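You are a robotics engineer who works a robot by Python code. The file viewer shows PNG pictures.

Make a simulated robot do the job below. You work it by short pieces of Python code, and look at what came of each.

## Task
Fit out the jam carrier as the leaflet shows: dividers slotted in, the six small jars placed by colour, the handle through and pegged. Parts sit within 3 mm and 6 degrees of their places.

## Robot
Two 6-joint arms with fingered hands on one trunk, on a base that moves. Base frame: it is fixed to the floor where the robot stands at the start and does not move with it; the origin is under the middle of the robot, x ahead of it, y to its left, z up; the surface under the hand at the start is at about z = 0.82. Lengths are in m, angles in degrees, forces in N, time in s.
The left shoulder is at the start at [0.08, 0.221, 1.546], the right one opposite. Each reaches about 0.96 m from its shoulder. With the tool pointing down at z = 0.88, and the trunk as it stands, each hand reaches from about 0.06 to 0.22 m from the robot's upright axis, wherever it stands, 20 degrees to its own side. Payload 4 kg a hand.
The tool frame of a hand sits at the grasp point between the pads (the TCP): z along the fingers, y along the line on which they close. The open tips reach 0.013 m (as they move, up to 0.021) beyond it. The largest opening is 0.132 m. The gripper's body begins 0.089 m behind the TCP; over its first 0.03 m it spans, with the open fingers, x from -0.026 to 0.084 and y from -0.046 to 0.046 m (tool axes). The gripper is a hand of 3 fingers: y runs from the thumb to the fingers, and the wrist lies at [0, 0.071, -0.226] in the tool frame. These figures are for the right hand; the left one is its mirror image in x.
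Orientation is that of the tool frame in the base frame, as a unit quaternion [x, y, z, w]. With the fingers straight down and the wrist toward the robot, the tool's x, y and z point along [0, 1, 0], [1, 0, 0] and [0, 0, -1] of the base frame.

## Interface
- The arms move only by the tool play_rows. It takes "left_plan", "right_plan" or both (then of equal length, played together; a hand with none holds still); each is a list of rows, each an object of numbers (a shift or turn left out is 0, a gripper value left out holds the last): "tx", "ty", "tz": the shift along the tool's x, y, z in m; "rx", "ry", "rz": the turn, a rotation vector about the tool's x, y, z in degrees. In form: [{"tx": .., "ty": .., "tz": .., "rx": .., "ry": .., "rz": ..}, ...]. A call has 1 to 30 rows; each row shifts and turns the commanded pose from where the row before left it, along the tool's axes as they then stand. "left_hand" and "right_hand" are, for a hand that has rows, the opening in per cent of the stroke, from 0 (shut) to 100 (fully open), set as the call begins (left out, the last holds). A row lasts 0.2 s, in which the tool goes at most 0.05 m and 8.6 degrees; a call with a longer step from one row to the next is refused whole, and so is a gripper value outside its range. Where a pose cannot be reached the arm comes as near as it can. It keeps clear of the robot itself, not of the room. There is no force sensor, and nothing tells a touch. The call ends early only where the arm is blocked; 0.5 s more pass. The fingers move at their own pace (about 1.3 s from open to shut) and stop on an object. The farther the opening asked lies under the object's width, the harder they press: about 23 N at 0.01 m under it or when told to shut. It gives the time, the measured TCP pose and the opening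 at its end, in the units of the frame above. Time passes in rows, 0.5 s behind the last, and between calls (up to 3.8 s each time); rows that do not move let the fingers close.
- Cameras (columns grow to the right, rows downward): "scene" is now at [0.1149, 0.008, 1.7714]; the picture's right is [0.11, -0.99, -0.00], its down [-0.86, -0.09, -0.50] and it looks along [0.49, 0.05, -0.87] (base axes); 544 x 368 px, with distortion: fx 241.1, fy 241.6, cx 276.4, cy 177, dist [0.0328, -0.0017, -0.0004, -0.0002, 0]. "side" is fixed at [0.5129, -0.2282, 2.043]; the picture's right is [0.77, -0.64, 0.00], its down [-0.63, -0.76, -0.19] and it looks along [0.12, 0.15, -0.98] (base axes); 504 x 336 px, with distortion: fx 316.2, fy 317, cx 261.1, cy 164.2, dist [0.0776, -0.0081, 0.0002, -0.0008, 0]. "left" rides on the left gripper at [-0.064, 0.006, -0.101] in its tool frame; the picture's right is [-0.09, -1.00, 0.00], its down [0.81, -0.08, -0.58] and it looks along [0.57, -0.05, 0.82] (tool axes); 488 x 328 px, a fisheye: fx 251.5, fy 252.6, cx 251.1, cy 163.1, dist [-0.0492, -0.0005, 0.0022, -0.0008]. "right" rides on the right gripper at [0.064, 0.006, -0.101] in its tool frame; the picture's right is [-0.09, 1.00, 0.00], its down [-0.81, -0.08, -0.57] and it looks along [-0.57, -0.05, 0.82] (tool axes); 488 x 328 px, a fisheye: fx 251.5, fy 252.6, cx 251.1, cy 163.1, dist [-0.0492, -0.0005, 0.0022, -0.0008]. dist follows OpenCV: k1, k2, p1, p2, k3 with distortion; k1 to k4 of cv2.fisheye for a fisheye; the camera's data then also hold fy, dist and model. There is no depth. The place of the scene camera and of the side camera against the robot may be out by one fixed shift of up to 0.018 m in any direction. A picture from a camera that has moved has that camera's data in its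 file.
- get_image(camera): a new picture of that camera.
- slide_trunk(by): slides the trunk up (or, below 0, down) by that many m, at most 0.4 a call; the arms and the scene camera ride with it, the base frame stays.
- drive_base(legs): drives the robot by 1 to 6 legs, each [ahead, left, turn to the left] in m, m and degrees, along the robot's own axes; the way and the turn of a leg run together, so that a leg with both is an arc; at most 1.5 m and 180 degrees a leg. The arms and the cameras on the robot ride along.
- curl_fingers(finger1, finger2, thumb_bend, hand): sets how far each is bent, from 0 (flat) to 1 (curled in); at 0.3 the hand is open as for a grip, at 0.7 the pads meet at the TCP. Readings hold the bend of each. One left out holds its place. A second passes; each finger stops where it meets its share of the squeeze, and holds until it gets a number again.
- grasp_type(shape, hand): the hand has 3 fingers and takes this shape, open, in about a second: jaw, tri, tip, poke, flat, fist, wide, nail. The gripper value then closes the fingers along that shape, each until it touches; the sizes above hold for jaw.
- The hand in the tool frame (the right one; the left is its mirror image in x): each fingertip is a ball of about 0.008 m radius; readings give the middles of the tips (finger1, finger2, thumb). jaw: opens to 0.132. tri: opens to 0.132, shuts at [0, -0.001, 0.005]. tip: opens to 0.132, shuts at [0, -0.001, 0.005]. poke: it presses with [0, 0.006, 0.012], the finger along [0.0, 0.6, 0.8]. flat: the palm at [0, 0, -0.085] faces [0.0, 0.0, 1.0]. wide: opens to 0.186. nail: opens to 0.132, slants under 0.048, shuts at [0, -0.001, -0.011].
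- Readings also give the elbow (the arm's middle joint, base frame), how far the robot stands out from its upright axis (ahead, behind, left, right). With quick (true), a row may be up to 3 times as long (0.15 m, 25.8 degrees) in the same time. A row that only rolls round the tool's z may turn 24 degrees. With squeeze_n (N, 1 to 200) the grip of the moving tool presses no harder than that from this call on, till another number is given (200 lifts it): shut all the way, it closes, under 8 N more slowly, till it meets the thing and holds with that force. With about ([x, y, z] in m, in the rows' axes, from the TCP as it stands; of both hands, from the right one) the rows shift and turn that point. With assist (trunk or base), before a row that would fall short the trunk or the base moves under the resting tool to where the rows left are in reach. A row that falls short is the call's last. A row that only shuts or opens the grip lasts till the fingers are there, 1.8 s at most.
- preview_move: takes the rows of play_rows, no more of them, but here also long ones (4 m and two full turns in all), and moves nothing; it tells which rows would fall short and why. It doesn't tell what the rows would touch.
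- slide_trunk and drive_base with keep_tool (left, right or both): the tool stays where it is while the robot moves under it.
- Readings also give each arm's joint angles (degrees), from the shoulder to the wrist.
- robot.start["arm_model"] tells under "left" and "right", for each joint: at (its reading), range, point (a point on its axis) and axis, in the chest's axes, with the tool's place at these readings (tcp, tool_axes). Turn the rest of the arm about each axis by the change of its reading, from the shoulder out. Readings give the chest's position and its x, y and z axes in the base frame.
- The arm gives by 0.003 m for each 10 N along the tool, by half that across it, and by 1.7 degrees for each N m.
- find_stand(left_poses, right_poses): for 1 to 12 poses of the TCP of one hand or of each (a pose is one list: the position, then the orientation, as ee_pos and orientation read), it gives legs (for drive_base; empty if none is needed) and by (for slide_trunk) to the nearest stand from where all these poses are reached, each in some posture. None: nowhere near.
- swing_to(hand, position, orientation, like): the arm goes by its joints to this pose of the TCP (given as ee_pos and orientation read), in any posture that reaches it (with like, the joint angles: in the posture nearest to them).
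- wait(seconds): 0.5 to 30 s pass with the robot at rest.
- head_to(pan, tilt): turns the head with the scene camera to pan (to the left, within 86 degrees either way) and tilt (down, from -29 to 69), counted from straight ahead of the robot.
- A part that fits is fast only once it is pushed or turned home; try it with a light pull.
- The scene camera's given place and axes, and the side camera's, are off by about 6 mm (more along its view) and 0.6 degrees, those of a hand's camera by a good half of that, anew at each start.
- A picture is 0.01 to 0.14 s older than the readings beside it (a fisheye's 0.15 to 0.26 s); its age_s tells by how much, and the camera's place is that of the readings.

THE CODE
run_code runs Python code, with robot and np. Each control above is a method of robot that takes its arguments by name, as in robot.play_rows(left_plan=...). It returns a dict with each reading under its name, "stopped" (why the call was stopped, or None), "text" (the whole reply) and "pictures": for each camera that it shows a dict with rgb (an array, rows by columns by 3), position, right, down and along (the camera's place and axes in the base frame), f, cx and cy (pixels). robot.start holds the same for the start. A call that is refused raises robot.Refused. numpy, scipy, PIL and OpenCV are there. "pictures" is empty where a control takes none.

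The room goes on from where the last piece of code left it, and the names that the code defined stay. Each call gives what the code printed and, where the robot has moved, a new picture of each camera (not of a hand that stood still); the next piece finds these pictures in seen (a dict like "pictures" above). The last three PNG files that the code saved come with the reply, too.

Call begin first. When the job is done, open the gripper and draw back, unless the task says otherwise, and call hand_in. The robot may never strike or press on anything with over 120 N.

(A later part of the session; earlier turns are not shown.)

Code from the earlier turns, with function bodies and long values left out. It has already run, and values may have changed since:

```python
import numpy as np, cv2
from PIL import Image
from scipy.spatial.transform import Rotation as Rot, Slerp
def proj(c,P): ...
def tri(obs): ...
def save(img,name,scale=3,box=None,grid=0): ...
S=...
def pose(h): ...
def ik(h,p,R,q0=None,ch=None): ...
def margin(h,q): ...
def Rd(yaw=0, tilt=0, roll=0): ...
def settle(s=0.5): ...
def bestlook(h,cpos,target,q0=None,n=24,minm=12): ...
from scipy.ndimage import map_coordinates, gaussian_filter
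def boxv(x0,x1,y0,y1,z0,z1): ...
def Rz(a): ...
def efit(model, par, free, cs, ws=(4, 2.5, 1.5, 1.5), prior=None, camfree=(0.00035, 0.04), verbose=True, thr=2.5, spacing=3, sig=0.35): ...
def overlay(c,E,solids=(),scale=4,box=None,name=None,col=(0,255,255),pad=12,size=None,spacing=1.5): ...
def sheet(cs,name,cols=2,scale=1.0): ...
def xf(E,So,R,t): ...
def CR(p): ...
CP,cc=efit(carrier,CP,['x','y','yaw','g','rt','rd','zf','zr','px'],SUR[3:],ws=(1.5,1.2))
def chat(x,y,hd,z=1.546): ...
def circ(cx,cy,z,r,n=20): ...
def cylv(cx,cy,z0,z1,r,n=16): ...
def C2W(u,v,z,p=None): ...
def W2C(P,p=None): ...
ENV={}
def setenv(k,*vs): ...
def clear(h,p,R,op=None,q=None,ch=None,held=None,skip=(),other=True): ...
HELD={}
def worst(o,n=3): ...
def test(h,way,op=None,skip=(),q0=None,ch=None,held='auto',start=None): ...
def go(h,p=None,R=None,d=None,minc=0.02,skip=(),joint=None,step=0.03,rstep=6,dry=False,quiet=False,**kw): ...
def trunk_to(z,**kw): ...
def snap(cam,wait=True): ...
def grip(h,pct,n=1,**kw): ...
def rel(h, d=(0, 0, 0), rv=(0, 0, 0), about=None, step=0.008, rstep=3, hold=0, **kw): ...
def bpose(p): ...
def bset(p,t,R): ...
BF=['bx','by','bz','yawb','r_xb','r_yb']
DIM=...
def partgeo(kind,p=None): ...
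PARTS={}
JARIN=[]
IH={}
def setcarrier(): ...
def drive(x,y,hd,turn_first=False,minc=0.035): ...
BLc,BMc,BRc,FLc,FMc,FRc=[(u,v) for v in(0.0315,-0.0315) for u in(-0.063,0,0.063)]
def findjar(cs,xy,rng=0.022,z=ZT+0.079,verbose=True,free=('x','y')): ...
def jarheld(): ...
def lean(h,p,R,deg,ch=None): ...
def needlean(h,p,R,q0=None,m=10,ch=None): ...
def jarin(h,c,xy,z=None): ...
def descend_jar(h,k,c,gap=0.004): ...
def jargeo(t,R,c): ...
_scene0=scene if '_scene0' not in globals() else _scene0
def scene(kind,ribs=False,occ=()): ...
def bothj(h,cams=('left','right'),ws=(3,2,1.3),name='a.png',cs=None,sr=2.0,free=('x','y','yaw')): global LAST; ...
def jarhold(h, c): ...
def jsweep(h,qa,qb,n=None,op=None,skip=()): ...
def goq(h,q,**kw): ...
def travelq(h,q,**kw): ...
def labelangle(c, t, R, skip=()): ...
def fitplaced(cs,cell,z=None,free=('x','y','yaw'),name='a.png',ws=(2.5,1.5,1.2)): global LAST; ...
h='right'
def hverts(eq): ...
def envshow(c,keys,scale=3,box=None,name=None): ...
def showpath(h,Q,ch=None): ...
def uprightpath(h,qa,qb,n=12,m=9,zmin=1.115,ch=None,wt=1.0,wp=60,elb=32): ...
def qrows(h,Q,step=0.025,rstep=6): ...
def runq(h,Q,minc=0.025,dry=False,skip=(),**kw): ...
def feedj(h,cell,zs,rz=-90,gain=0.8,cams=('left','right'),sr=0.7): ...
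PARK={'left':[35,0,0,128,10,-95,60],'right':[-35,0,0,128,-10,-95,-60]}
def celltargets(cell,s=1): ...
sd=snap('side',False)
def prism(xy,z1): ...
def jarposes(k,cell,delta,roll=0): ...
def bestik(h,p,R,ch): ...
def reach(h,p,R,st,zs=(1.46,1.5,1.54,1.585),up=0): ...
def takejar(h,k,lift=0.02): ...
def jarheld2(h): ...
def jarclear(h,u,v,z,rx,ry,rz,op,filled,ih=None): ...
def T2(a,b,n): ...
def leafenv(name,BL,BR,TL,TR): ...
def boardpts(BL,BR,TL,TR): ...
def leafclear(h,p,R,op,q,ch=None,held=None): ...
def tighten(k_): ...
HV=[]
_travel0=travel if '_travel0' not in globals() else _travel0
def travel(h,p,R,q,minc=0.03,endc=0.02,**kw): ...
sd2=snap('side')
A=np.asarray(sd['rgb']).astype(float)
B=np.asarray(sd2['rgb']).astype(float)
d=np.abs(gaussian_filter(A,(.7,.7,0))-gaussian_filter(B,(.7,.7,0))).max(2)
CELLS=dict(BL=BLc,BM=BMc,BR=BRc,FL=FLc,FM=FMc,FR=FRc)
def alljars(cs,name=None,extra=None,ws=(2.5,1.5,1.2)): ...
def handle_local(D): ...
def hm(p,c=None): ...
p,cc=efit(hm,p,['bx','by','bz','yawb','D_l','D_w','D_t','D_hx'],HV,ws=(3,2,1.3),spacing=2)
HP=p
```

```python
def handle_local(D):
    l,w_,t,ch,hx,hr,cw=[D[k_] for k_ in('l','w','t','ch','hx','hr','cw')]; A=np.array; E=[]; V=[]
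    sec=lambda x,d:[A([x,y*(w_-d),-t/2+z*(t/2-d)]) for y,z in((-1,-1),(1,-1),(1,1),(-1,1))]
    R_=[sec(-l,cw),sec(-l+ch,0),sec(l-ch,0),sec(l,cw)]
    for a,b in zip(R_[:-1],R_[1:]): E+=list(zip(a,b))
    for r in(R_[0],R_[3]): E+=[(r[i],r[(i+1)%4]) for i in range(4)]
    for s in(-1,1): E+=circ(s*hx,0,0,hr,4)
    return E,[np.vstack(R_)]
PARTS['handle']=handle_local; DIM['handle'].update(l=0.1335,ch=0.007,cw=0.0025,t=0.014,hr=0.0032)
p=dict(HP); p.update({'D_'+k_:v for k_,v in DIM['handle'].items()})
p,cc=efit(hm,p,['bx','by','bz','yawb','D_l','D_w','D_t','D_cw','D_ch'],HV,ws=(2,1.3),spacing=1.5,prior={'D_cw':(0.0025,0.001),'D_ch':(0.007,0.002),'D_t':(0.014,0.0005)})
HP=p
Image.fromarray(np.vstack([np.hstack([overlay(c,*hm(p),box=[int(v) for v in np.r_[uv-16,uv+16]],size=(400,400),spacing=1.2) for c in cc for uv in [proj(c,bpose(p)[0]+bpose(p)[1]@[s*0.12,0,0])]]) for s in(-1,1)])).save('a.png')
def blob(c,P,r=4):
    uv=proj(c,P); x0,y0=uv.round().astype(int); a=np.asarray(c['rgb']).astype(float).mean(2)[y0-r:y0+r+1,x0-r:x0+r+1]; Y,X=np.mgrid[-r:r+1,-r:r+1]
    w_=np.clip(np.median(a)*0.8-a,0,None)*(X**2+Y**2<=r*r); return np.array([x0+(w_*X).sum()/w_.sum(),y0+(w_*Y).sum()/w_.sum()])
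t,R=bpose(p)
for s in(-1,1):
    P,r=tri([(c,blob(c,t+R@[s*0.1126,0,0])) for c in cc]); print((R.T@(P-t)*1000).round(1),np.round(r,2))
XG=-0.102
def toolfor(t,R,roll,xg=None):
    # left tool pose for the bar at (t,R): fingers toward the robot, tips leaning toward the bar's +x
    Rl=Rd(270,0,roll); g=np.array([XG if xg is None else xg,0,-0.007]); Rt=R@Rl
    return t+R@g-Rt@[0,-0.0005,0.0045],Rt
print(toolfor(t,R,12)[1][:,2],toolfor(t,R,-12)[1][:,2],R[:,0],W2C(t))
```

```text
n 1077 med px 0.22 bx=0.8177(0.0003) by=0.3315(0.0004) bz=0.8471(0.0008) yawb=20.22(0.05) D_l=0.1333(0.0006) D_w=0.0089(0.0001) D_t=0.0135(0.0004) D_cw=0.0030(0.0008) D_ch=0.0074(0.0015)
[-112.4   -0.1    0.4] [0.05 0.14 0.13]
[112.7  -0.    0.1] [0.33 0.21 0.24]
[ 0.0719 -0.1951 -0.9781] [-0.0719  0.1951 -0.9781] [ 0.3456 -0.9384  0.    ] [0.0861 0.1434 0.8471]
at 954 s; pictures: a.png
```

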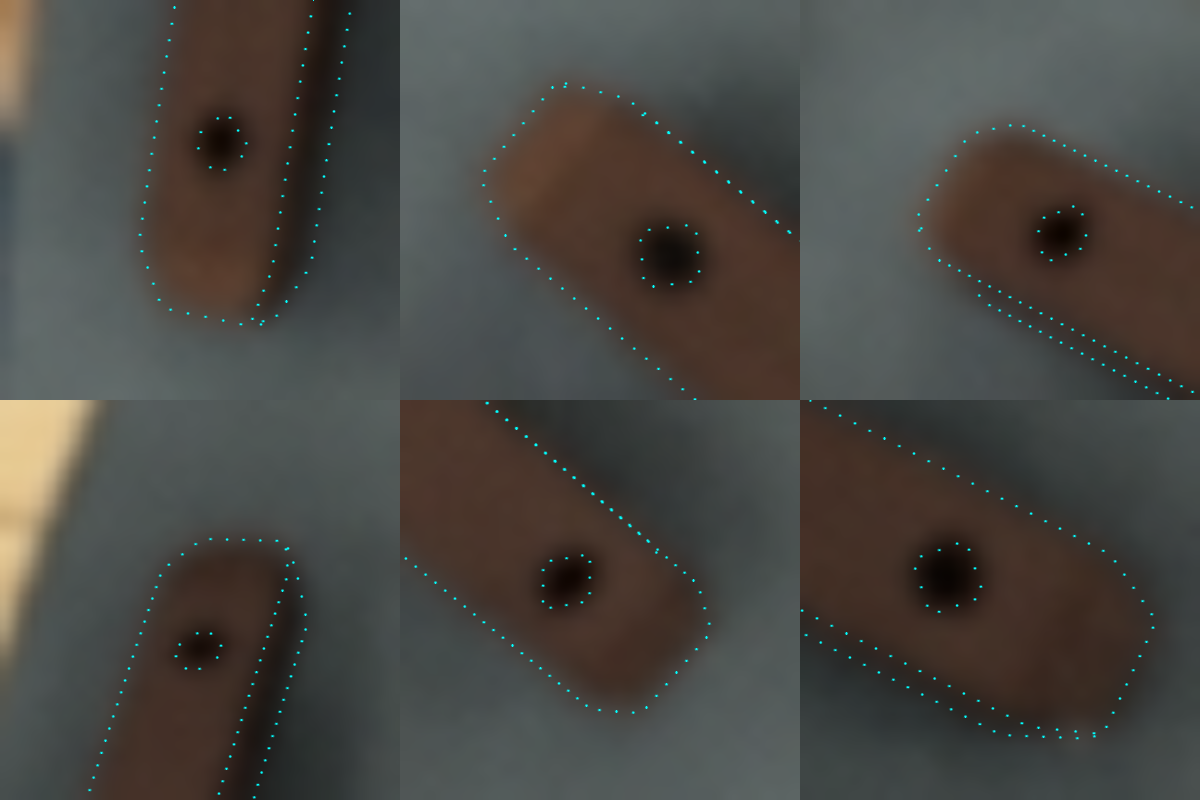

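```python
DIM['handle'].update(l=0.1334,ch=0.0072,cw=0.003,t=0.0138,w=0.009)
HT,HR=bpose(HP); ZH=(CP['h0']+CP['h1'])/2+0.0069; print(ZH)
def barat(u,v=0,dz=0): return C2W(u,v,ZH+dz),CR(CP)
U0=-0.1036-0.1334-0.012; U1=-0.026
res=[]; hl='left'
for roll in (0,12,20):
  PS=[toolfor(HT,HR,roll),toolfor(*barat(U0),roll),toolfor(*barat(U1),roll)]
  for x,y in [(0.12,0.03),(0.16,0.0),(0.2,-0.03),(0.2,0.03),(0.24,-0.06),(0.26,-0.12),(0.3,-0.15),(0.17,0.1),(0.26,-0.04)]:
    for hd in (-10,5,20,35):
      for z in (1.45,1.52):
        ch=chat(x,y,hd,z); Q=[]
        for p_,R_ in PS:
            q,e=ik(hl,p_,R_,[10,30,0,50,20,-60,140],ch)
            if e>1: break
            Q.append(q)
        else: res.append((min(margin(hl,q) for q in Q),roll,(x,y,hd,z),[q.round(0).tolist() for q in Q]))
res.sort(key=lambda a:-a[0])
for r in res[:25]: print(round(r[0]),*r[1:])
```

```text
0.9735485139667958
25 0 (0.3, -0.15, 5, 1.52) [[37.0, 19.0, 0.0, 58.0, 21.0, -42.0, 147.0], [73.0, 42.0, 0.0, 42.0, 37.0, -67.0, 110.0], [59.0, 9.0, 0.0, 94.0, 28.0, -75.0, 133.0]]
25 20 (0.24, -0.06, 5, 1.52) [[33.0, 23.0, 0.0, 49.0, 40.0, -44.0, 147.0], [70.0, 41.0, 0.0, 41.0, 44.0, -77.0, 122.0], [54.0, 9.0, 0.0, 91.0, 39.0, -80.0, 147.0]]
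24 12 (0.3, -0.15, 5, 1.45) [[42.0, 20.0, 0.0, 68.0, 30.0, -59.0, 148.0], [76.0, 53.0, 0.0, 34.0, 41.0, -78.0, 116.0], [63.0, 16.0, 0.0, 95.0, 36.0, -90.0, 142.0]]
22 20 (0.26, -0.12, 5, 1.45) [[40.0, 24.0, 0.0, 61.0, 37.0, -58.0, 150.0], [73.0, 56.0, 0.0, 25.0, 44.0, -78.0, 119.0], [60.0, 18.0, 0.0, 92.0, 40.0, -90.0, 148.0]]
22 20 (0.26, -0.04, 5, 1.52) [[33.0, 18.0, 0.0, 59.0, 38.0, -46.0, 150.0], [71.0, 35.0, 0.0, 52.0, 44.0, -82.0, 125.0], [55.0, 5.0, 0.0, 97.0, 39.0, -81.0, 147.0]]
21 0 (0.3, -0.15, 20, 1.52) [[17.0, 29.0, 0.0, 43.0, 19.0, -35.0, 151.0], [53.0, 45.0, 0.0, 36.0, 37.0, -62.0, 113.0], [37.0, 13.0, 0.0, 89.0, 25.0, -71.0, 139.0]]
21 20 (0.24, -0.06, 20, 1.52) [[14.0, 38.0, 0.0, 24.0, 47.0, -34.0, 140.0], [49.0, 46.0, 0.0, 33.0, 45.0, -71.0, 123.0], [32.0, 14.0, 0.0, 85.0, 37.0, -75.0, 151.0]]
21 12 (0.26, -0.12, 5, 1.52) [[37.0, 26.0, 0.0, 48.0, 34.0, -43.0, 144.0], [72.0, 52.0, 0.0, 23.0, 43.0, -67.0, 111.0], [57.0, 13.0, 0.0, 88.0, 35.0, -78.0, 140.0]]
21 12 (0.3, -0.15, 20, 1.45) [[22.0, 28.0, 0.0, 57.0, 29.0, -53.0, 151.0], [55.0, 56.0, 0.0, 28.0, 41.0, -72.0, 118.0], [41.0, 19.0, 0.0, 91.0, 34.0, -86.0, 146.0]]
21 20 (0.2, -0.03, -10, 1.52) [[49.0, 20.0, 0.0, 56.0, 39.0, -46.0, 149.0], [86.0, 38.0, 0.0, 47.0, 44.0, -80.0, 123.0], [70.0, 7.0, 0.0, 94.0, 39.0, -81.0, 146.0]]
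20 20 (0.26, -0.04, 20, 1.52) [[13.0, 28.0, 0.0, 42.0, 39.0, -39.0, 150.0], [50.0, 38.0, 0.0, 48.0, 43.0, -76.0, 127.0], [33.0, 9.0, 0.0, 91.0, 37.0, -76.0, 152.0]]
20 20 (0.2, -0.03, 5, 1.52) [[28.0, 27.0, 0.0, 43.0, 39.0, -39.0, 151.0], [65.0, 37.0, 0.0, 49.0, 43.0, -77.0, 128.0], [47.0, 9.0, 0.0, 92.0, 37.0, -76.0, 152.0]]
19 0 (0.3, -0.15, 5, 1.45) [[37.0, 17.0, 0.0, 74.0, 17.0, -54.0, 153.0], [73.0, 41.0, 0.0, 57.0, 35.0, -78.0, 118.0], [59.0, 11.0, 0.0, 103.0, 27.0, -85.0, 139.0]]
19 20 (0.16, 0.0, -10, 1.52) [[43.0, 23.0, 0.0, 51.0, 37.0, -42.0, 153.0], [82.0, 34.0, 0.0, 55.0, 43.0, -79.0, 129.0], [64.0, 6.0, 0.0, 95.0, 37.0, -77.0, 151.0]]
18 12 (0.26, -0.12, 5, 1.45) [[37.0, 21.0, 0.0, 66.0, 28.0, -55.0, 154.0], [72.0, 46.0, 0.0, 47.0, 40.0, -80.0, 123.0], [57.0, 15.0, 0.0, 98.0, 34.0, -88.0, 147.0]]
18 12 (0.24, -0.06, 20, 1.52) [[11.0, 33.0, 0.0, 35.0, 30.0, -33.0, 154.0], [48.0, 38.0, 0.0, 49.0, 39.0, -70.0, 127.0], [29.0, 11.0, 0.0, 90.0, 29.0, -72.0, 152.0]]
18 12 (0.24, -0.06, -10, 1.52) [[51.0, 15.0, 0.0, 64.0, 31.0, -47.0, 149.0], [89.0, 36.0, 0.0, 52.0, 41.0, -79.0, 118.0], [74.0, 5.0, 0.0, 98.0, 35.0, -81.0, 140.0]]
18 0 (0.26, -0.12, 5, 1.52) [[32.0, 22.0, 0.0, 55.0, 17.0, -39.0, 154.0], [69.0, 37.0, 0.0, 51.0, 35.0, -68.0, 116.0], [52.0, 8.0, 0.0, 95.0, 25.0, -72.0, 139.0]]
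18 12 (0.24, -0.06, 5, 1.52) [[30.0, 21.0, 0.0, 55.0, 28.0, -42.0, 154.0], [68.0, 34.0, 0.0, 55.0, 39.0, -76.0, 124.0], [51.0, 6.0, 0.0, 96.0, 32.0, -77.0, 146.0]]
17 0 (0.26, -0.12, -10, 1.45) [[53.0, 14.0, 0.0, 79.0, 17.0, -56.0, 152.0], [90.0, 38.0, 0.0, 61.0, 35.0, -80.0, 118.0], [76.0, 9.0, 0.0, 106.0, 28.0, -86.0, 138.0]]
17 0 (0.26, -0.12, -10, 1.52) [[53.0, 16.0, 0.0, 64.0, 21.0, -44.0, 147.0], [90.0, 39.0, 0.0, 47.0, 37.0, -70.0, 110.0], [76.0, 7.0, 0.0, 97.0, 29.0, -76.0, 132.0]]
17 12 (0.2, -0.03, -10, 1.52) [[45.0, 17.0, 0.0, 61.0, 27.0, -44.0, 155.0], [85.0, 32.0, 0.0, 59.0, 39.0, -78.0, 124.0], [67.0, 4.0, 0.0, 99.0, 33.0, -78.0, 146.0]]
16 20 (0.24, -0.06, -10, 1.45) [[55.0, 14.0, 0.0, 75.0, 35.0, -61.0, 153.0], [91.0, 41.0, 0.0, 53.0, 44.0, -90.0, 126.0], [77.0, 10.0, 0.0, 102.0, 41.0, -94.0, 148.0]]
16 20 (0.24, -0.06, -10, 1.52) [[55.0, 18.0, 0.0, 59.0, 41.0, -51.0, 144.0], [91.0, 45.0, 0.0, 35.0, 45.0, -79.0, 116.0], [77.0, 8.0, 0.0, 93.0, 41.0, -85.0, 141.0]]
16 12 (0.26, -0.04, -10, 1.52) [[51.0, 10.0, 0.0, 71.0, 30.0, -49.0, 150.0], [91.0, 31.0, 0.0, 61.0, 40.0, -83.0, 119.0], [75.0, 1.0, 0.0, 103.0, 36.0, -83.0, 139.0]]
at 954 s; pictures: none, as the robot has not moved
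```

```python
for k_ in('mill','carrier'): tighten(k_)
def sethandle(): setenv('handle',xf(*partgeo('handle'),HR,HT)[1][0])
print([np.round(hverts(e).min(0),3).tolist()+np.round(hverts(e).max(0),3).tolist() for k_ in('handle','bowl','spout','cone') for e in ENV[k_]])
sethandle(); setenv('rest',xf([], [boxv(-0.073,0.073,-0.034,0.02,-0.026,-0.0135)],HR,HT)[1][0])
for stn,roll in (((0.255,-0.07,12,1.52),15),((0.255,-0.07,12,1.56),15),((0.27,-0.10,12,1.52),12),((0.29,-0.13,12,1.52),8),((0.25,-0.06,15,1.52),20)):
    ch=chat(*stn); print(stn,roll)
    for p_,R_ in [toolfor(HT,HR,roll),toolfor(*barat(U0),roll),toolfor(*barat(-0.13),roll),toolfor(*barat(U1),roll)]:
        q,e=ik(hl,p_,R_,[30,30,0,50,30,-60,140],ch); print('  ',q.round(0),round(e),worst(clear(hl,p_,R_,0.04,q,ch,skip=('handle',)),5))
```

```text
[[0.762, 0.207, 0.822, 0.872, 0.457, 0.848], [0.543, 0.53, 0.822, 0.663, 0.65, 0.91], [0.713, 0.5, 0.822, 0.753, 0.54, 0.865], [0.709, 0.156, 0.822, 0.757, 0.204, 0.925]]
(0.255, -0.07, 12, 1.52) 15
   [ 24.  25.   0.  49.  33. -41. 151.] 0 table:ftip 7 carrier:finger 7 rest:ftip 9 in2:finger 16 jin0:finger 20
   [ 61.  39.   0.  47.  41. -75. 123.] 0 bowl:ftip 55 table:ftip 133 mill:arm 183 spout:box 214 carrier:arm 225
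   [ 53.  20.   0.  77.  38. -79. 137.] 0 bowl:ftip 45 mill:finger 105 carrier:ftip 109 spout:thumb 115 in0:ftip 121
   [ 44.   9.   0.  92.  34. -77. 147.] 0 carrier:ftip 5 jin4:ftip 44 bowl:ftip 45 jin2:ttip 47 mill:finger 51
(0.255, -0.07, 12, 1.56) 15
   [ 24.  31.   0.  30.  44. -32. 138.] 0 table:ftip 7 carrier:finger 7 rest:ftip 9 in2:finger 16 jin0:finger 20
   [ 61.  42.   0.  33.  44. -67. 116.] 0 bowl:ftip 55 table:ftip 133 spout:box 214 mill:finger 219 carrier:ftip 228
   [ 53.  21.   0.  70.  39. -74. 133.] 0 bowl:ftip 45 mill:finger 105 carrier:ftip 109 spout:thumb 115 in0:ftip 121
   [ 44.   9.   0.  86.  35. -72. 143.] 0 carrier:ftip 5 jin4:ftip 44 bowl:ftip 45 jin2:ttip 47 mill:finger 51
(0.27, -0.1, 12, 1.52) 12
   [ 26.  25.   0.  49.  32. -41. 148.] 0 carrier:finger 7 table:ftip 7 rest:ftip 9 in2:finger 16 jin0:finger 19
   [ 62.  43.   0.  40.  41. -72. 118.] 0 bowl:ftip 55 table:ftip 134 mill:arm 188 spout:box 210 carrier:ftip 228
   [ 55.  23.   0.  74.  37. -78. 133.] 0 bowl:ftip 46 mill:finger 105 carrier:ftip 109 spout:thumb 114 in0:ftip 121
   [ 46.  11.   0.  91.  33. -77. 143.] 0 carrier:ftip 5 jin4:ftip 44 bowl:ftip 46 jin2:ttip 47 mill:finger 51
(0.29, -0.13, 12, 1.52) 8
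   [ 29.  24.   0.  50.  29. -42. 146.] 0 carrier:finger 7 table:ftip 8 rest:ftip 9 in2:finger 16 jin0:finger 19
   [ 64.  47.   0.  34.  40. -68. 113.] 0 bowl:ftip 55 table:ftip 134 mill:arm 190 spout:box 209 carrier:box 225
   [ 57.  24.   0.  72.  36. -77. 129.] 0 bowl:ftip 46 mill:finger 104 carrier:ftip 108 spout:thumb 113 jin4:finger 121
   [ 49.  12.   0.  90.  32. -77. 139.] 0 carrier:ftip 4 jin4:ftip 44 bowl:ftip 46 jin2:ttip 47 mill:finger 51
(0.25, -0.06, 15, 1.52) 20
   [ 21.  29.   0.  41.  41. -40. 147.] 0 table:ftip 6 carrier:finger 7 rest:ftip 10 in2:finger 16 jin0:finger 21
   [ 57.  42.   0.  39.  44. -75. 124.] 0 bowl:ftip 55 table:ftip 132 mill:arm 202 spout:ttip 221 carrier:ftip 228
   [ 49.  22.   0.  73.  41. -79. 139.] 0 bowl:ftip 44 mill:finger 107 carrier:ftip 109 spout:thumb 116 in0:ftip 121
   [ 40.  11.   0.  89.  38. -77. 149.] 0 carrier:ftip 6 jin4:ftip 43 bowl:ftip 44 jin2:ttip 47 mill:finger 52
at 954 s; pictures: none, as the robot has not moved
```

```python
drive(0.265,-0.09,12,minc=0.05)
for hh in('left','right'): p0,R0=pose(hh); print(hh,p0,worst(clear(hh,p0-[0,0,0.075],R0,other=False)))
trunk_to(1.51)
h='left'; ROLLH=15
grip(h,26,squeeze_n=200)
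pg,Rg=toolfor(HT,HR,ROLLH)
up=pg+[0,0,0.19]+HR[:,1]*0.01
Rl,q,deg=needlean(h,up,Rg,[25,25,0,80,25,-70,160],m=7); print(deg,q)
travel(h,up,Rl,q)
test(h,[(pg+[0,0,0.09]+HR[:,1]*0.015,Rg),(pg+[0,0,0.035]+HR[:,1]*0.008,Rg),(pg+HR[:,1]*0.002,Rg)])
c=snap(h); overlay(c,*hm(HP),scale=3,box=(0,0,488,328),name='a.png',spacing=3)
```

```text
drive leaflet:r-ttip 83 edge:trunk 104 legL:base 141
base [0.2576, -0.0872, 12.2] chest [0.2642, -0.0876, 1.5845]
left [0.5966 0.5327 1.2244] carrier:ttip 129 mill:thumb 166 jin0:ttip 203
right [ 0.8196 -0.5176  1.2262] gearbox:ttip 142 leaflet:thumb 153 leaflet2:ttip 170
chest [0.2637, -0.0874, 1.509]
9 [ 25.9998  18.1715   0.      90.6173  26.1214 -65.3808 164.6139]
left t 964 [0.79   0.4306 1.0349] err [-1.  -1.   0.4] 0.3 deg q [ 26.  18.   0.  91.  26. -65. 165.] m 7 err 0 | carrier:ftip 55 jin0:ftip 103 jin1:ftip 103
   [0.796 0.433 0.934] q [ 25.  23.   0.  68.  27. -58. 161.] m 7  in2:finger 43 jin0:finger 44 jin2:finger 44
   [0.789 0.431 0.879] q [ 26.  24.   0.  58.  30. -49. 155.] m 11  handle:ftip 16 carrier:finger 24 in2:finger 25
   [0.783 0.429 0.844] q [ 26.  25.   0.  50.  34. -44. 150.] m 17  handle:ftip 4 table:ftip 7 rest:ftip 9
at 965 s; pictures: scene, right, left, side, a.png
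```

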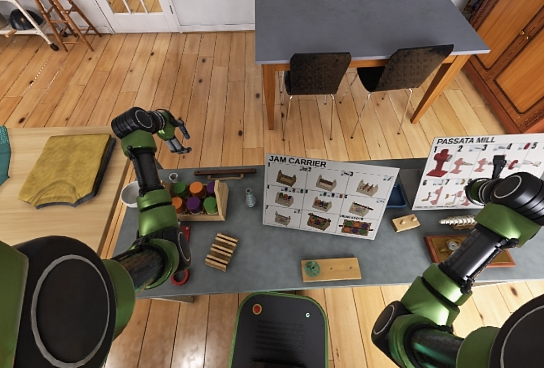

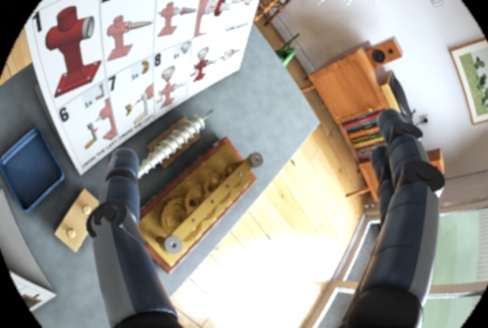

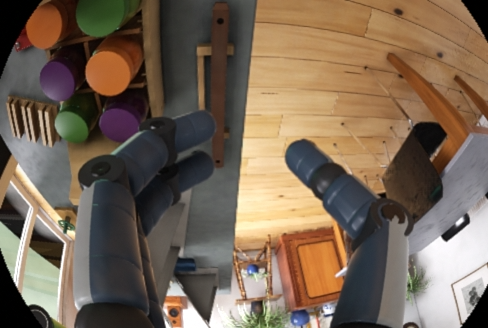

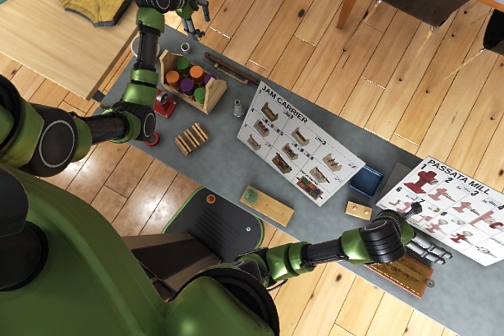

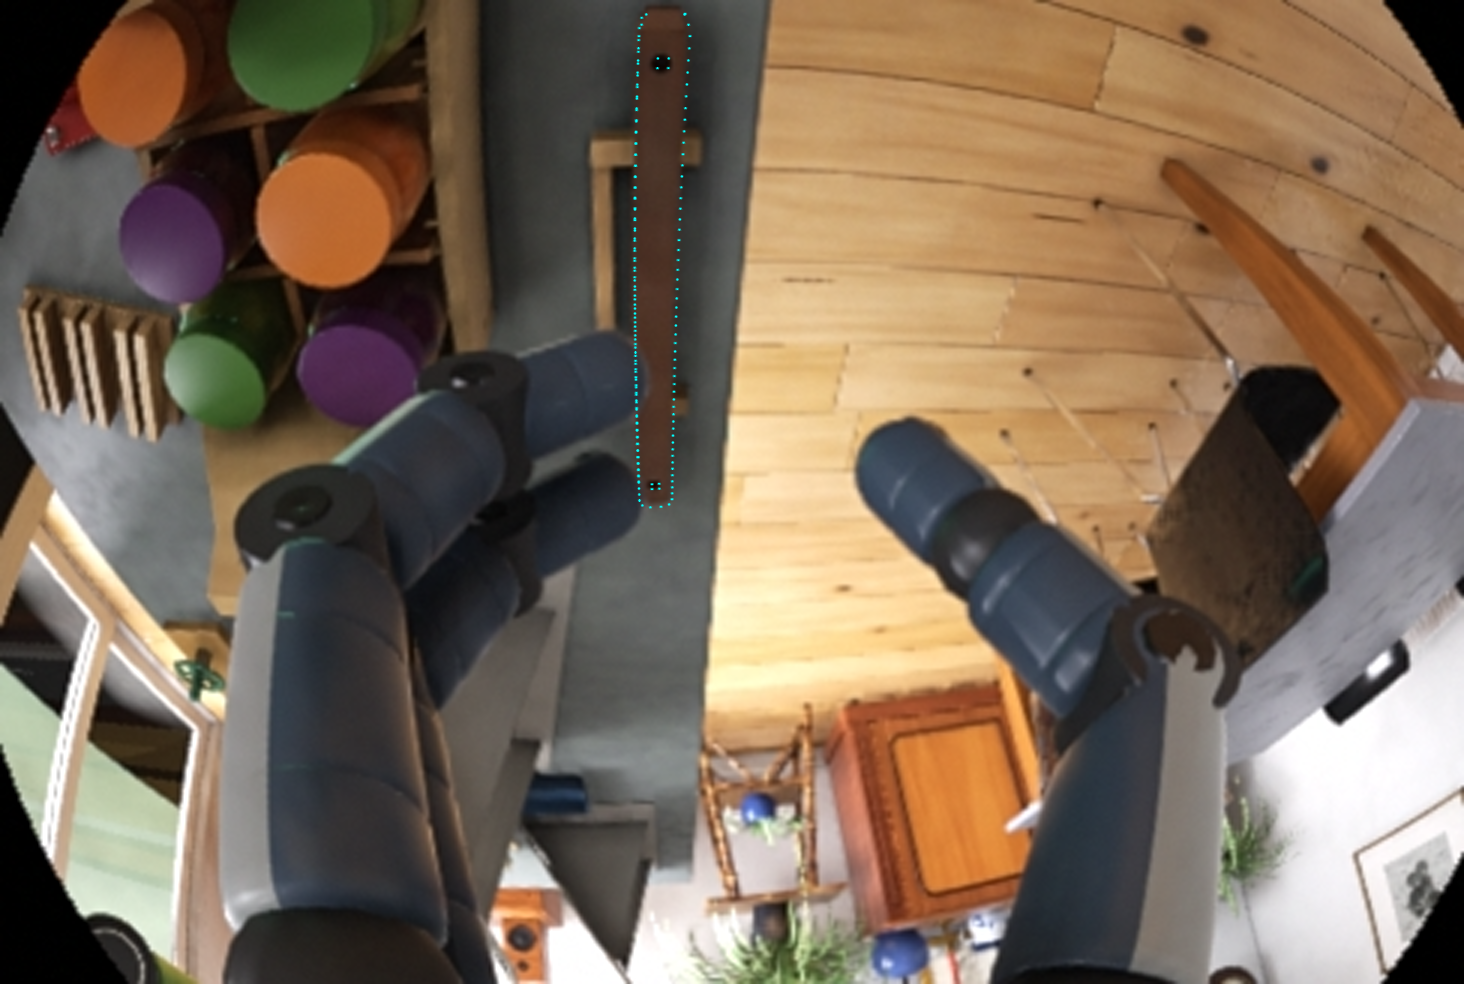

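```python
def lochandle(c,free=('bx','by','yawb')):
    global HT,HR
    p=bset({},HT,HR); p,cc=efit(lambda p,c=None:(hm(p)[0],hm(p)[1]+scene(None)(CP)[1]),p,list(free),[c],ws=(3,2,1.3),camfree=None,spacing=2,verbose=False)
    t,R=bpose(p); print('handle d mm',(HR.T@(t-HT)*1000).round(1),'yaw %.2f'%p['yawb']); return t,R,p
def graspdelta(c,t,R,roll):
    pg,Rg=toolfor(t,R,roll); tp,tR=c['tool']; return pg-tp,Rot.from_matrix(Rg@tR.T).as_rotvec(degrees=True)
go(h,pg+[0,0,0.09]+HR[:,1]*0.015,Rg,minc=0.02,step=0.02)
go(h,pg+[0,0,0.03]+HR[:,1]*0.006,Rg,minc=0.008,step=0.012)
c=snap(h); t,R,p=lochandle(c); d,rv=graspdelta(c,t,R,ROLLH); print(HR.T@d,rv)
overlay(c,*hm(p),scale=3,box=(0,0,488,328),name='a.png',spacing=3)
```

```text
left t 966 [0.7961 0.435  0.9355] err [0.4 1.7 1. ] 0.3 deg q [ 25.  23.   0.  68.  27. -58. 161.] m 8 err 0 | in2:finger 43 jin0:finger 44 jin2:finger 44
left t 968 [0.7866 0.4299 0.8741] err [-0.6 -0.3 -0.4] 0.1 deg q [ 26.  23.   0.  58.  31. -49. 154.] m 11 err 0 | handle:ftip 11 carrier:finger 22 in2:finger 23
handle d mm [-0.3 -0.4  0. ] yaw 20.14
[-0.0005 -0.0056 -0.029 ] [-0.1573 -0.0779  0.0188]
at 968 s; pictures: scene, left, side, a.png
```

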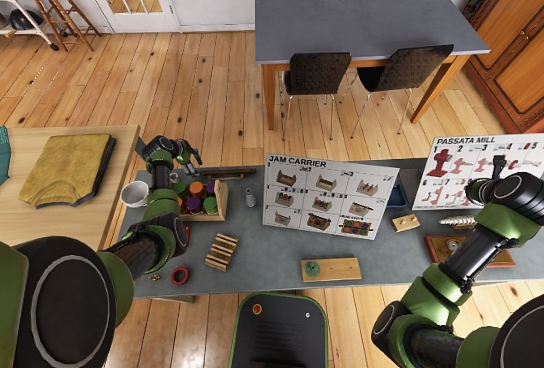

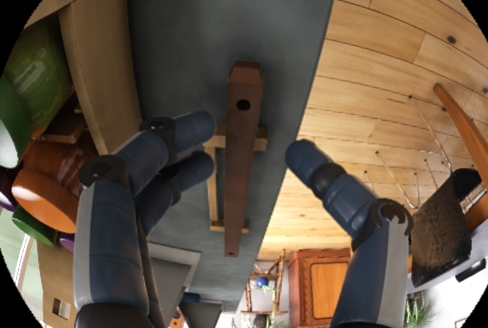

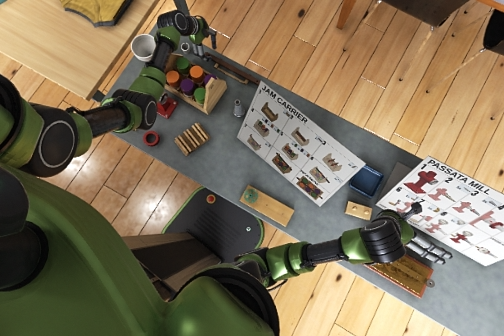

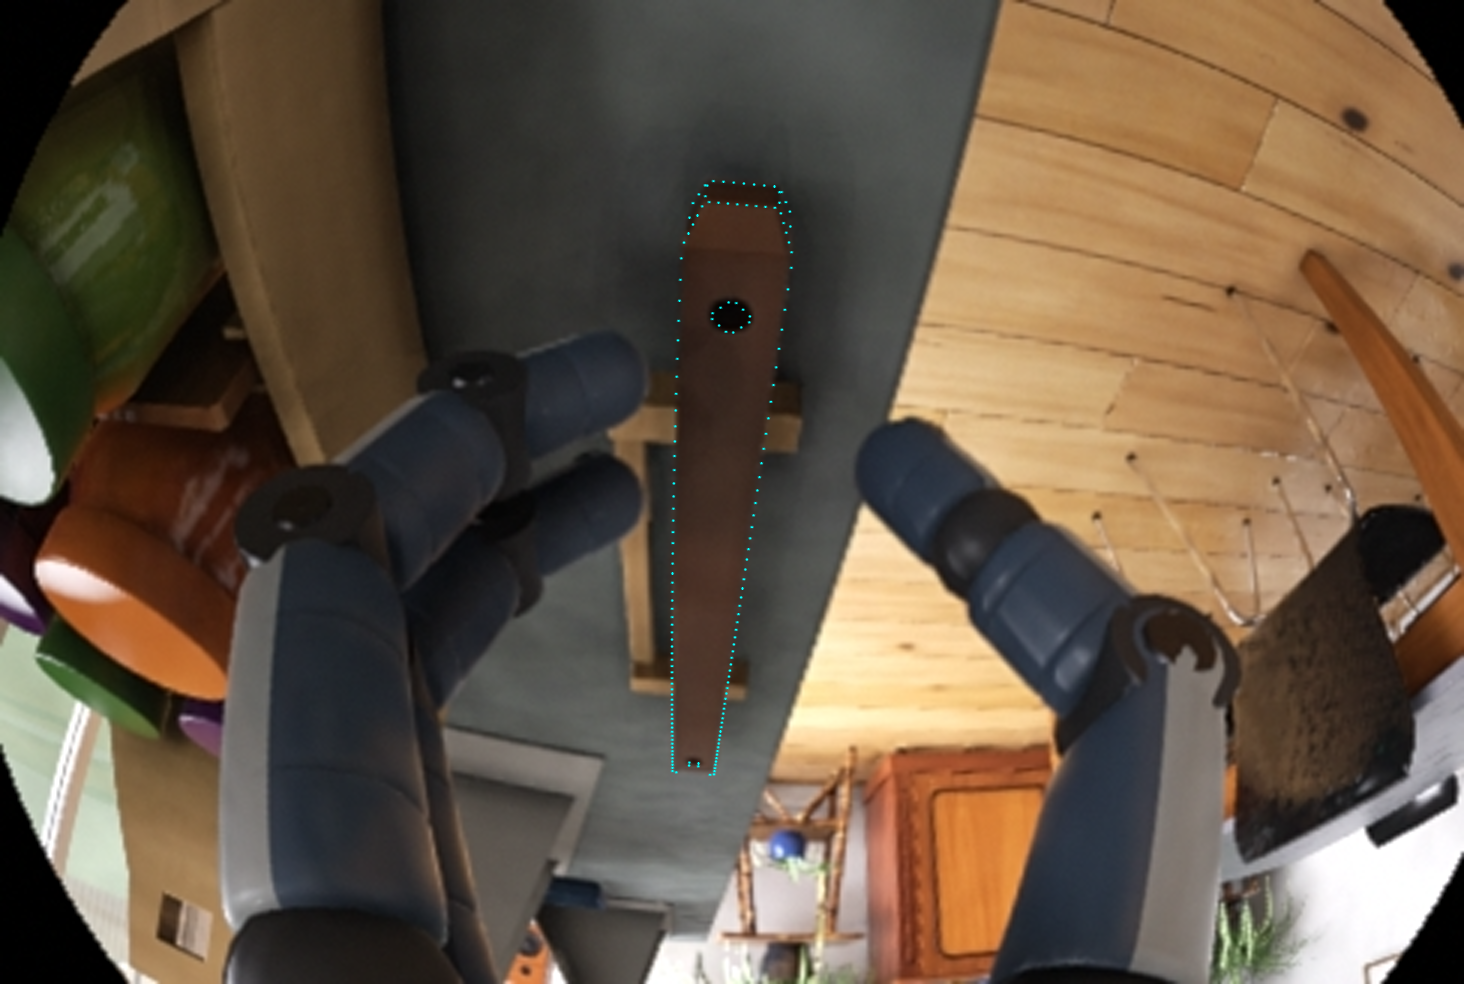

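```python
HT,HR=t,R; sethandle()
rel(h,d+[0,0,0.008]+HR[:,1]*0.001,rv,step=0.006)
c=snap(h); t,R,p=lochandle(c); d,rv=graspdelta(c,t,R,ROLLH); print(HR.T@d,rv)
rel(h,d+[0,0,0.0005],rv,step=0.003)
c=snap(h); t,R,p=lochandle(c); d,rv=graspdelta(c,t,R,ROLLH); print(HR.T@d,rv)
kk=[k_ for k_ in S if 'tip' in k_ and k_.startswith('left')]; print(kk)
for k_ in kk: print(((np.array(S[k_])-t)@R*1000).round(1))
overlay(c,*hm(p),scale=3,box=(0,0,488,328),name='a.png',spacing=3); print(worst(clear(h,*pose(h)),5))
```

```text
handle d mm [0.1 0.5 0. ] yaw 20.21
[-0.     -0.0026 -0.0081] [-0.1464 -0.0435  0.0532]
handle d mm [0. 0. 0.] yaw 20.23
[-0.0007  0.001  -0.0002] [-0.1197 -0.0238  0.0625]
['left_fingertips']
[[   0.8 -883.9 -842.2]
 [   9.5 -862.4 -842.1]
 [  52.8 -889.5 -843.5]]
carrier:finger 7 handle:ttip 7 table:ftip 7 rest:ftip 9 in2:finger 16
at 972 s; pictures: scene, left, side, a.png
```

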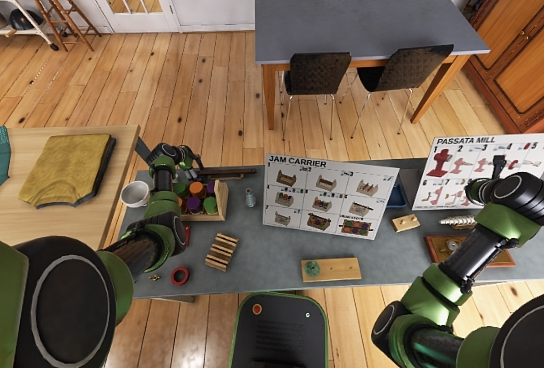

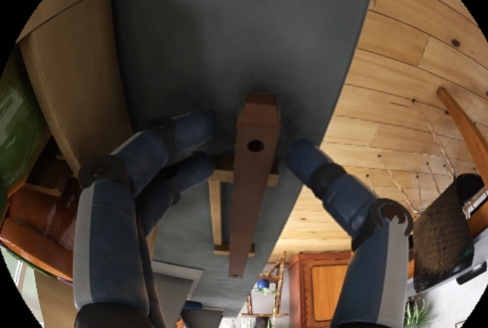

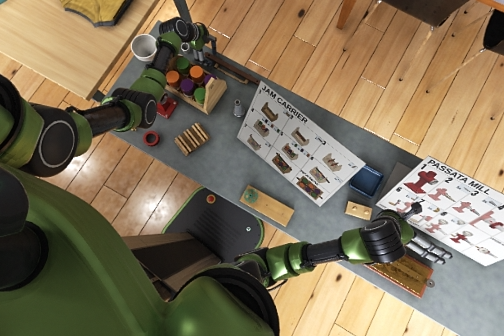

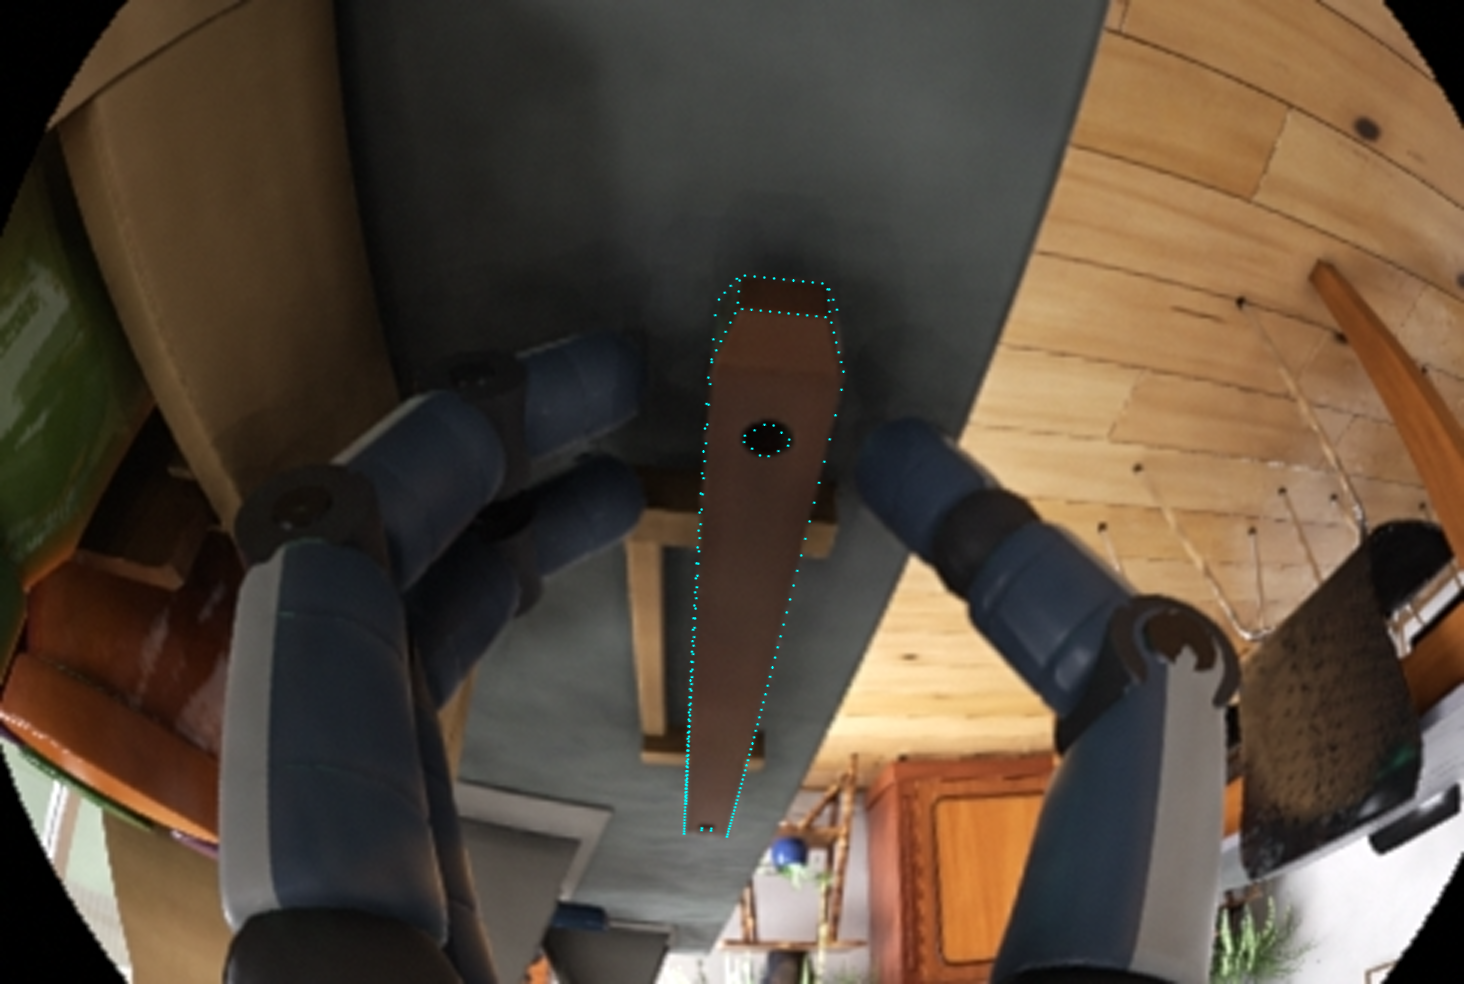

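```python
print(S['left_fingertips'])
rel(h,HR@[-0.0005,0.0017,-0.0003])
grip(h,0,3); print(S[h+'_opening'],S['left_fingertips'])
c=snap(h); t,R,p=lochandle(c); tp,tR=c['tool']; IH[h]=(tR.T@(t-tp),tR.T@R); IH0=IH[h]
def barhold(h,c,ws=(3,2,1.3),sr=2.0):
    tp,tR=c['tool']; p=bset({},tp+tR@IH[h][0],tR@IH[h][1])
    p,cc=efit(hm,p,BF,[c],ws=ws,prior={k_:(p[k_],s) for k_,s in zip(BF,(0.002,0.002,0.002,sr,sr,sr))},camfree=None,verbose=False,spacing=2)
    t,R=bpose(p); ih=(tR.T@(t-tp),tR.T@R); o=IH[h]
    print('held: grip shift',(o[1].T@(ih[0]+ih[1]@[XG,0,0]-o[0]-o[1]@[XG,0,0])*1000).round(1),'tip shift',(o[1].T@(ih[0]+ih[1]@[.1334,0,0]-o[0]-o[1]@[.1334,0,0])*1000).round(1),'deg',Rot.from_matrix(o[1].T@ih[1]).as_rotvec(degrees=True).round(2),'open',S[h+'_opening'])
    return ih,overlay(c,*hm(p),scale=3,box=(150,60,350,328),spacing=3)
ih,a0=barhold(h,c)
rel(h,[0,0,0.012],step=0.003)
c=snap(h); ih,a1=barhold(h,c)
settle(2); c=snap(h); ih,a2=barhold(h,c); sheet([a0,a1,a2],'a.png',3)
```

```text
[[-0.0119, 0.0252, 0.0049], [0.0113, 0.0244, 0.005], [0.0009, -0.0255, 0.0036]]
0.0145 [[-0.0125, 0.0152, 0.005], [0.0123, 0.0152, 0.0049], [-0.0005, -0.0139, 0.003]]
handle d mm [-0.7  1.1  0. ] yaw 20.74
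held: grip shift [-0.1 -0.1 -0.4] tip shift [-0.2  0.4 -4. ] deg [1.26 0.89 0.1 ] open 0.0144
held: grip shift [ 1.9  0.1 -2.6] tip shift [  1.8   0.2 -10.2] deg [0.56 1.84 0.01] open 0.0144
held: grip shift [ 1.2  0.5 -1.7] tip shift [  1.    0.  -10.3] deg [ 0.98  2.08 -0.13] open 0.0142
at 979 s; pictures: scene, left, side, a.png
```

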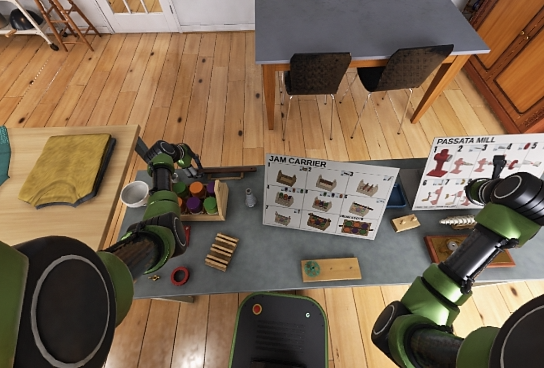

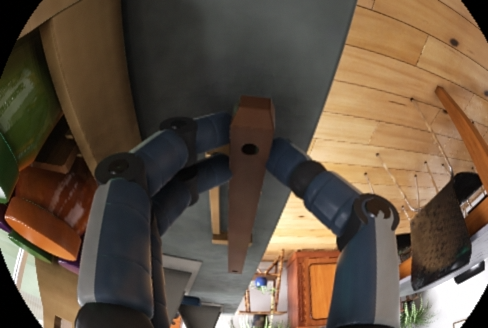

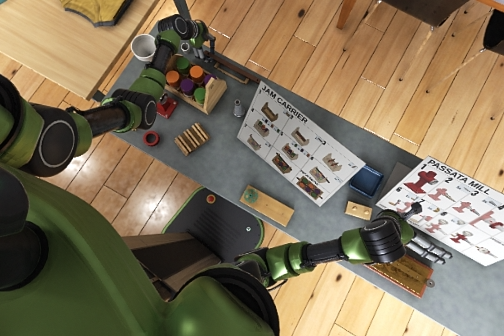

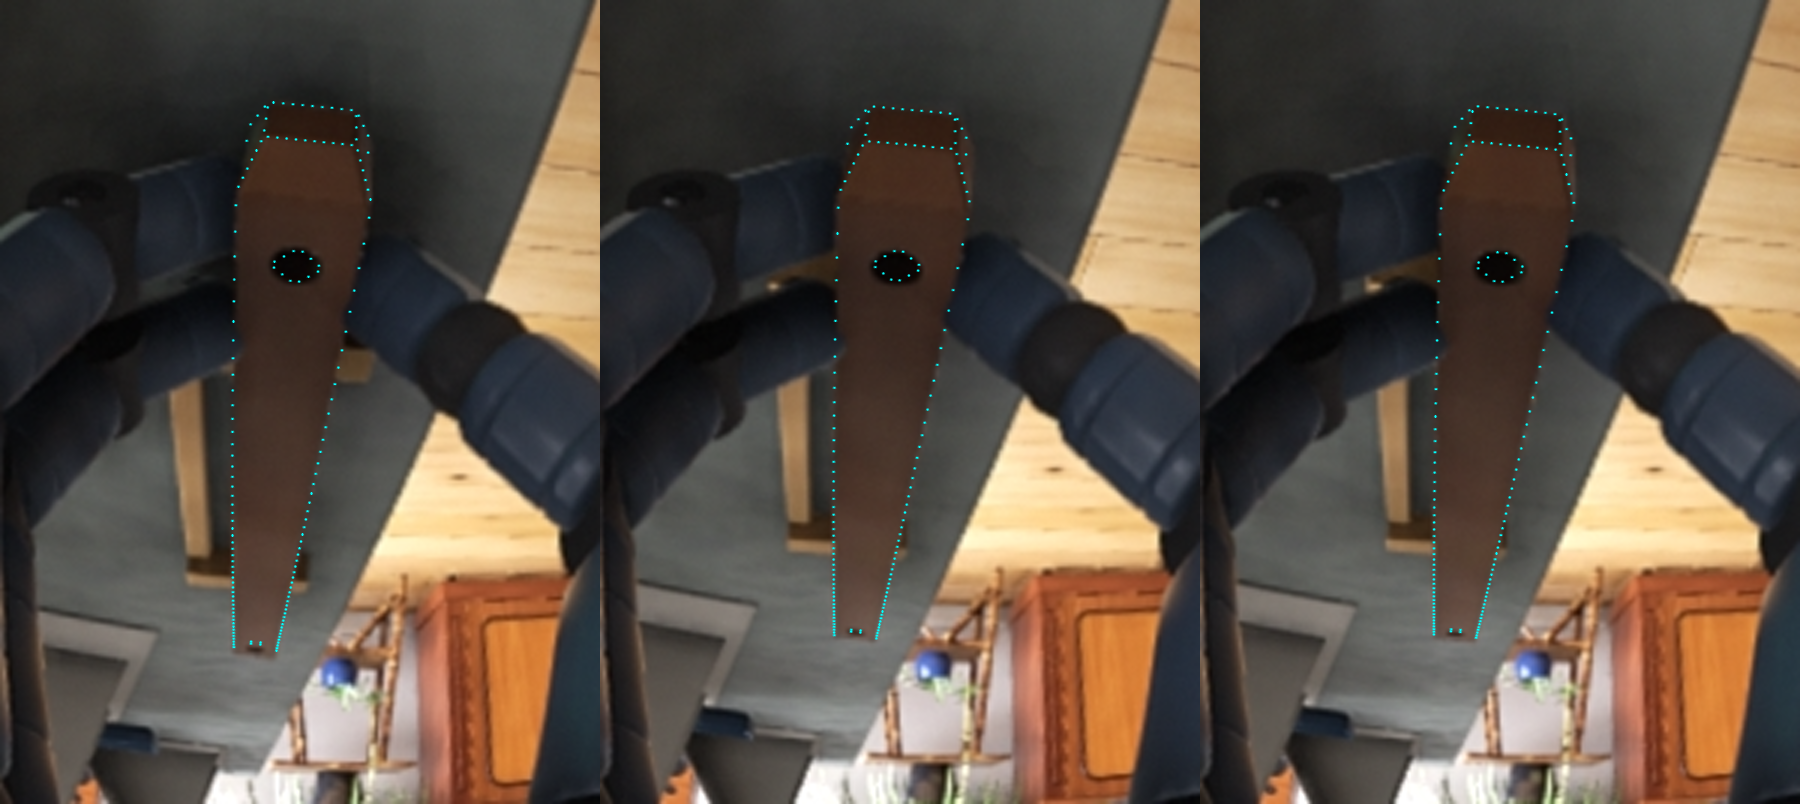

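```python
IH[h]=ih; cA=c
def barheld(h):
    t,R=IH[h]; x=np.linspace(-0.125,0.125,26); return t+np.c_[x,0*x,0*x-0.007]@R.T,np.full(26,0.0105)
HELD[h]=barheld(h); ENV.pop('handle')
rel(h,HR@[0,0.004,0.02],step=0.005)
c=snap(h); ih,a1=barhold(h,c); cB=c
settle(8); c=snap(h); ih,a2=barhold(h,c)
sheet([save(x,None,10,(215,245,265,290)) for x in(cA,cB,c)],'a.png',3)
```

```text
held: grip shift [ 0.9  0.1 -1.2] tip shift [ 0.9  0.  -0.8] deg [ 1.11 -0.1  -0.02] open 0.0142
held: grip shift [ 1.   0.9 -1.4] tip shift [ 1.  -1.3 -1.7] deg [-0.17  0.08 -0.53] open 0.014
at 989 s; pictures: scene, left, side, a.png
```

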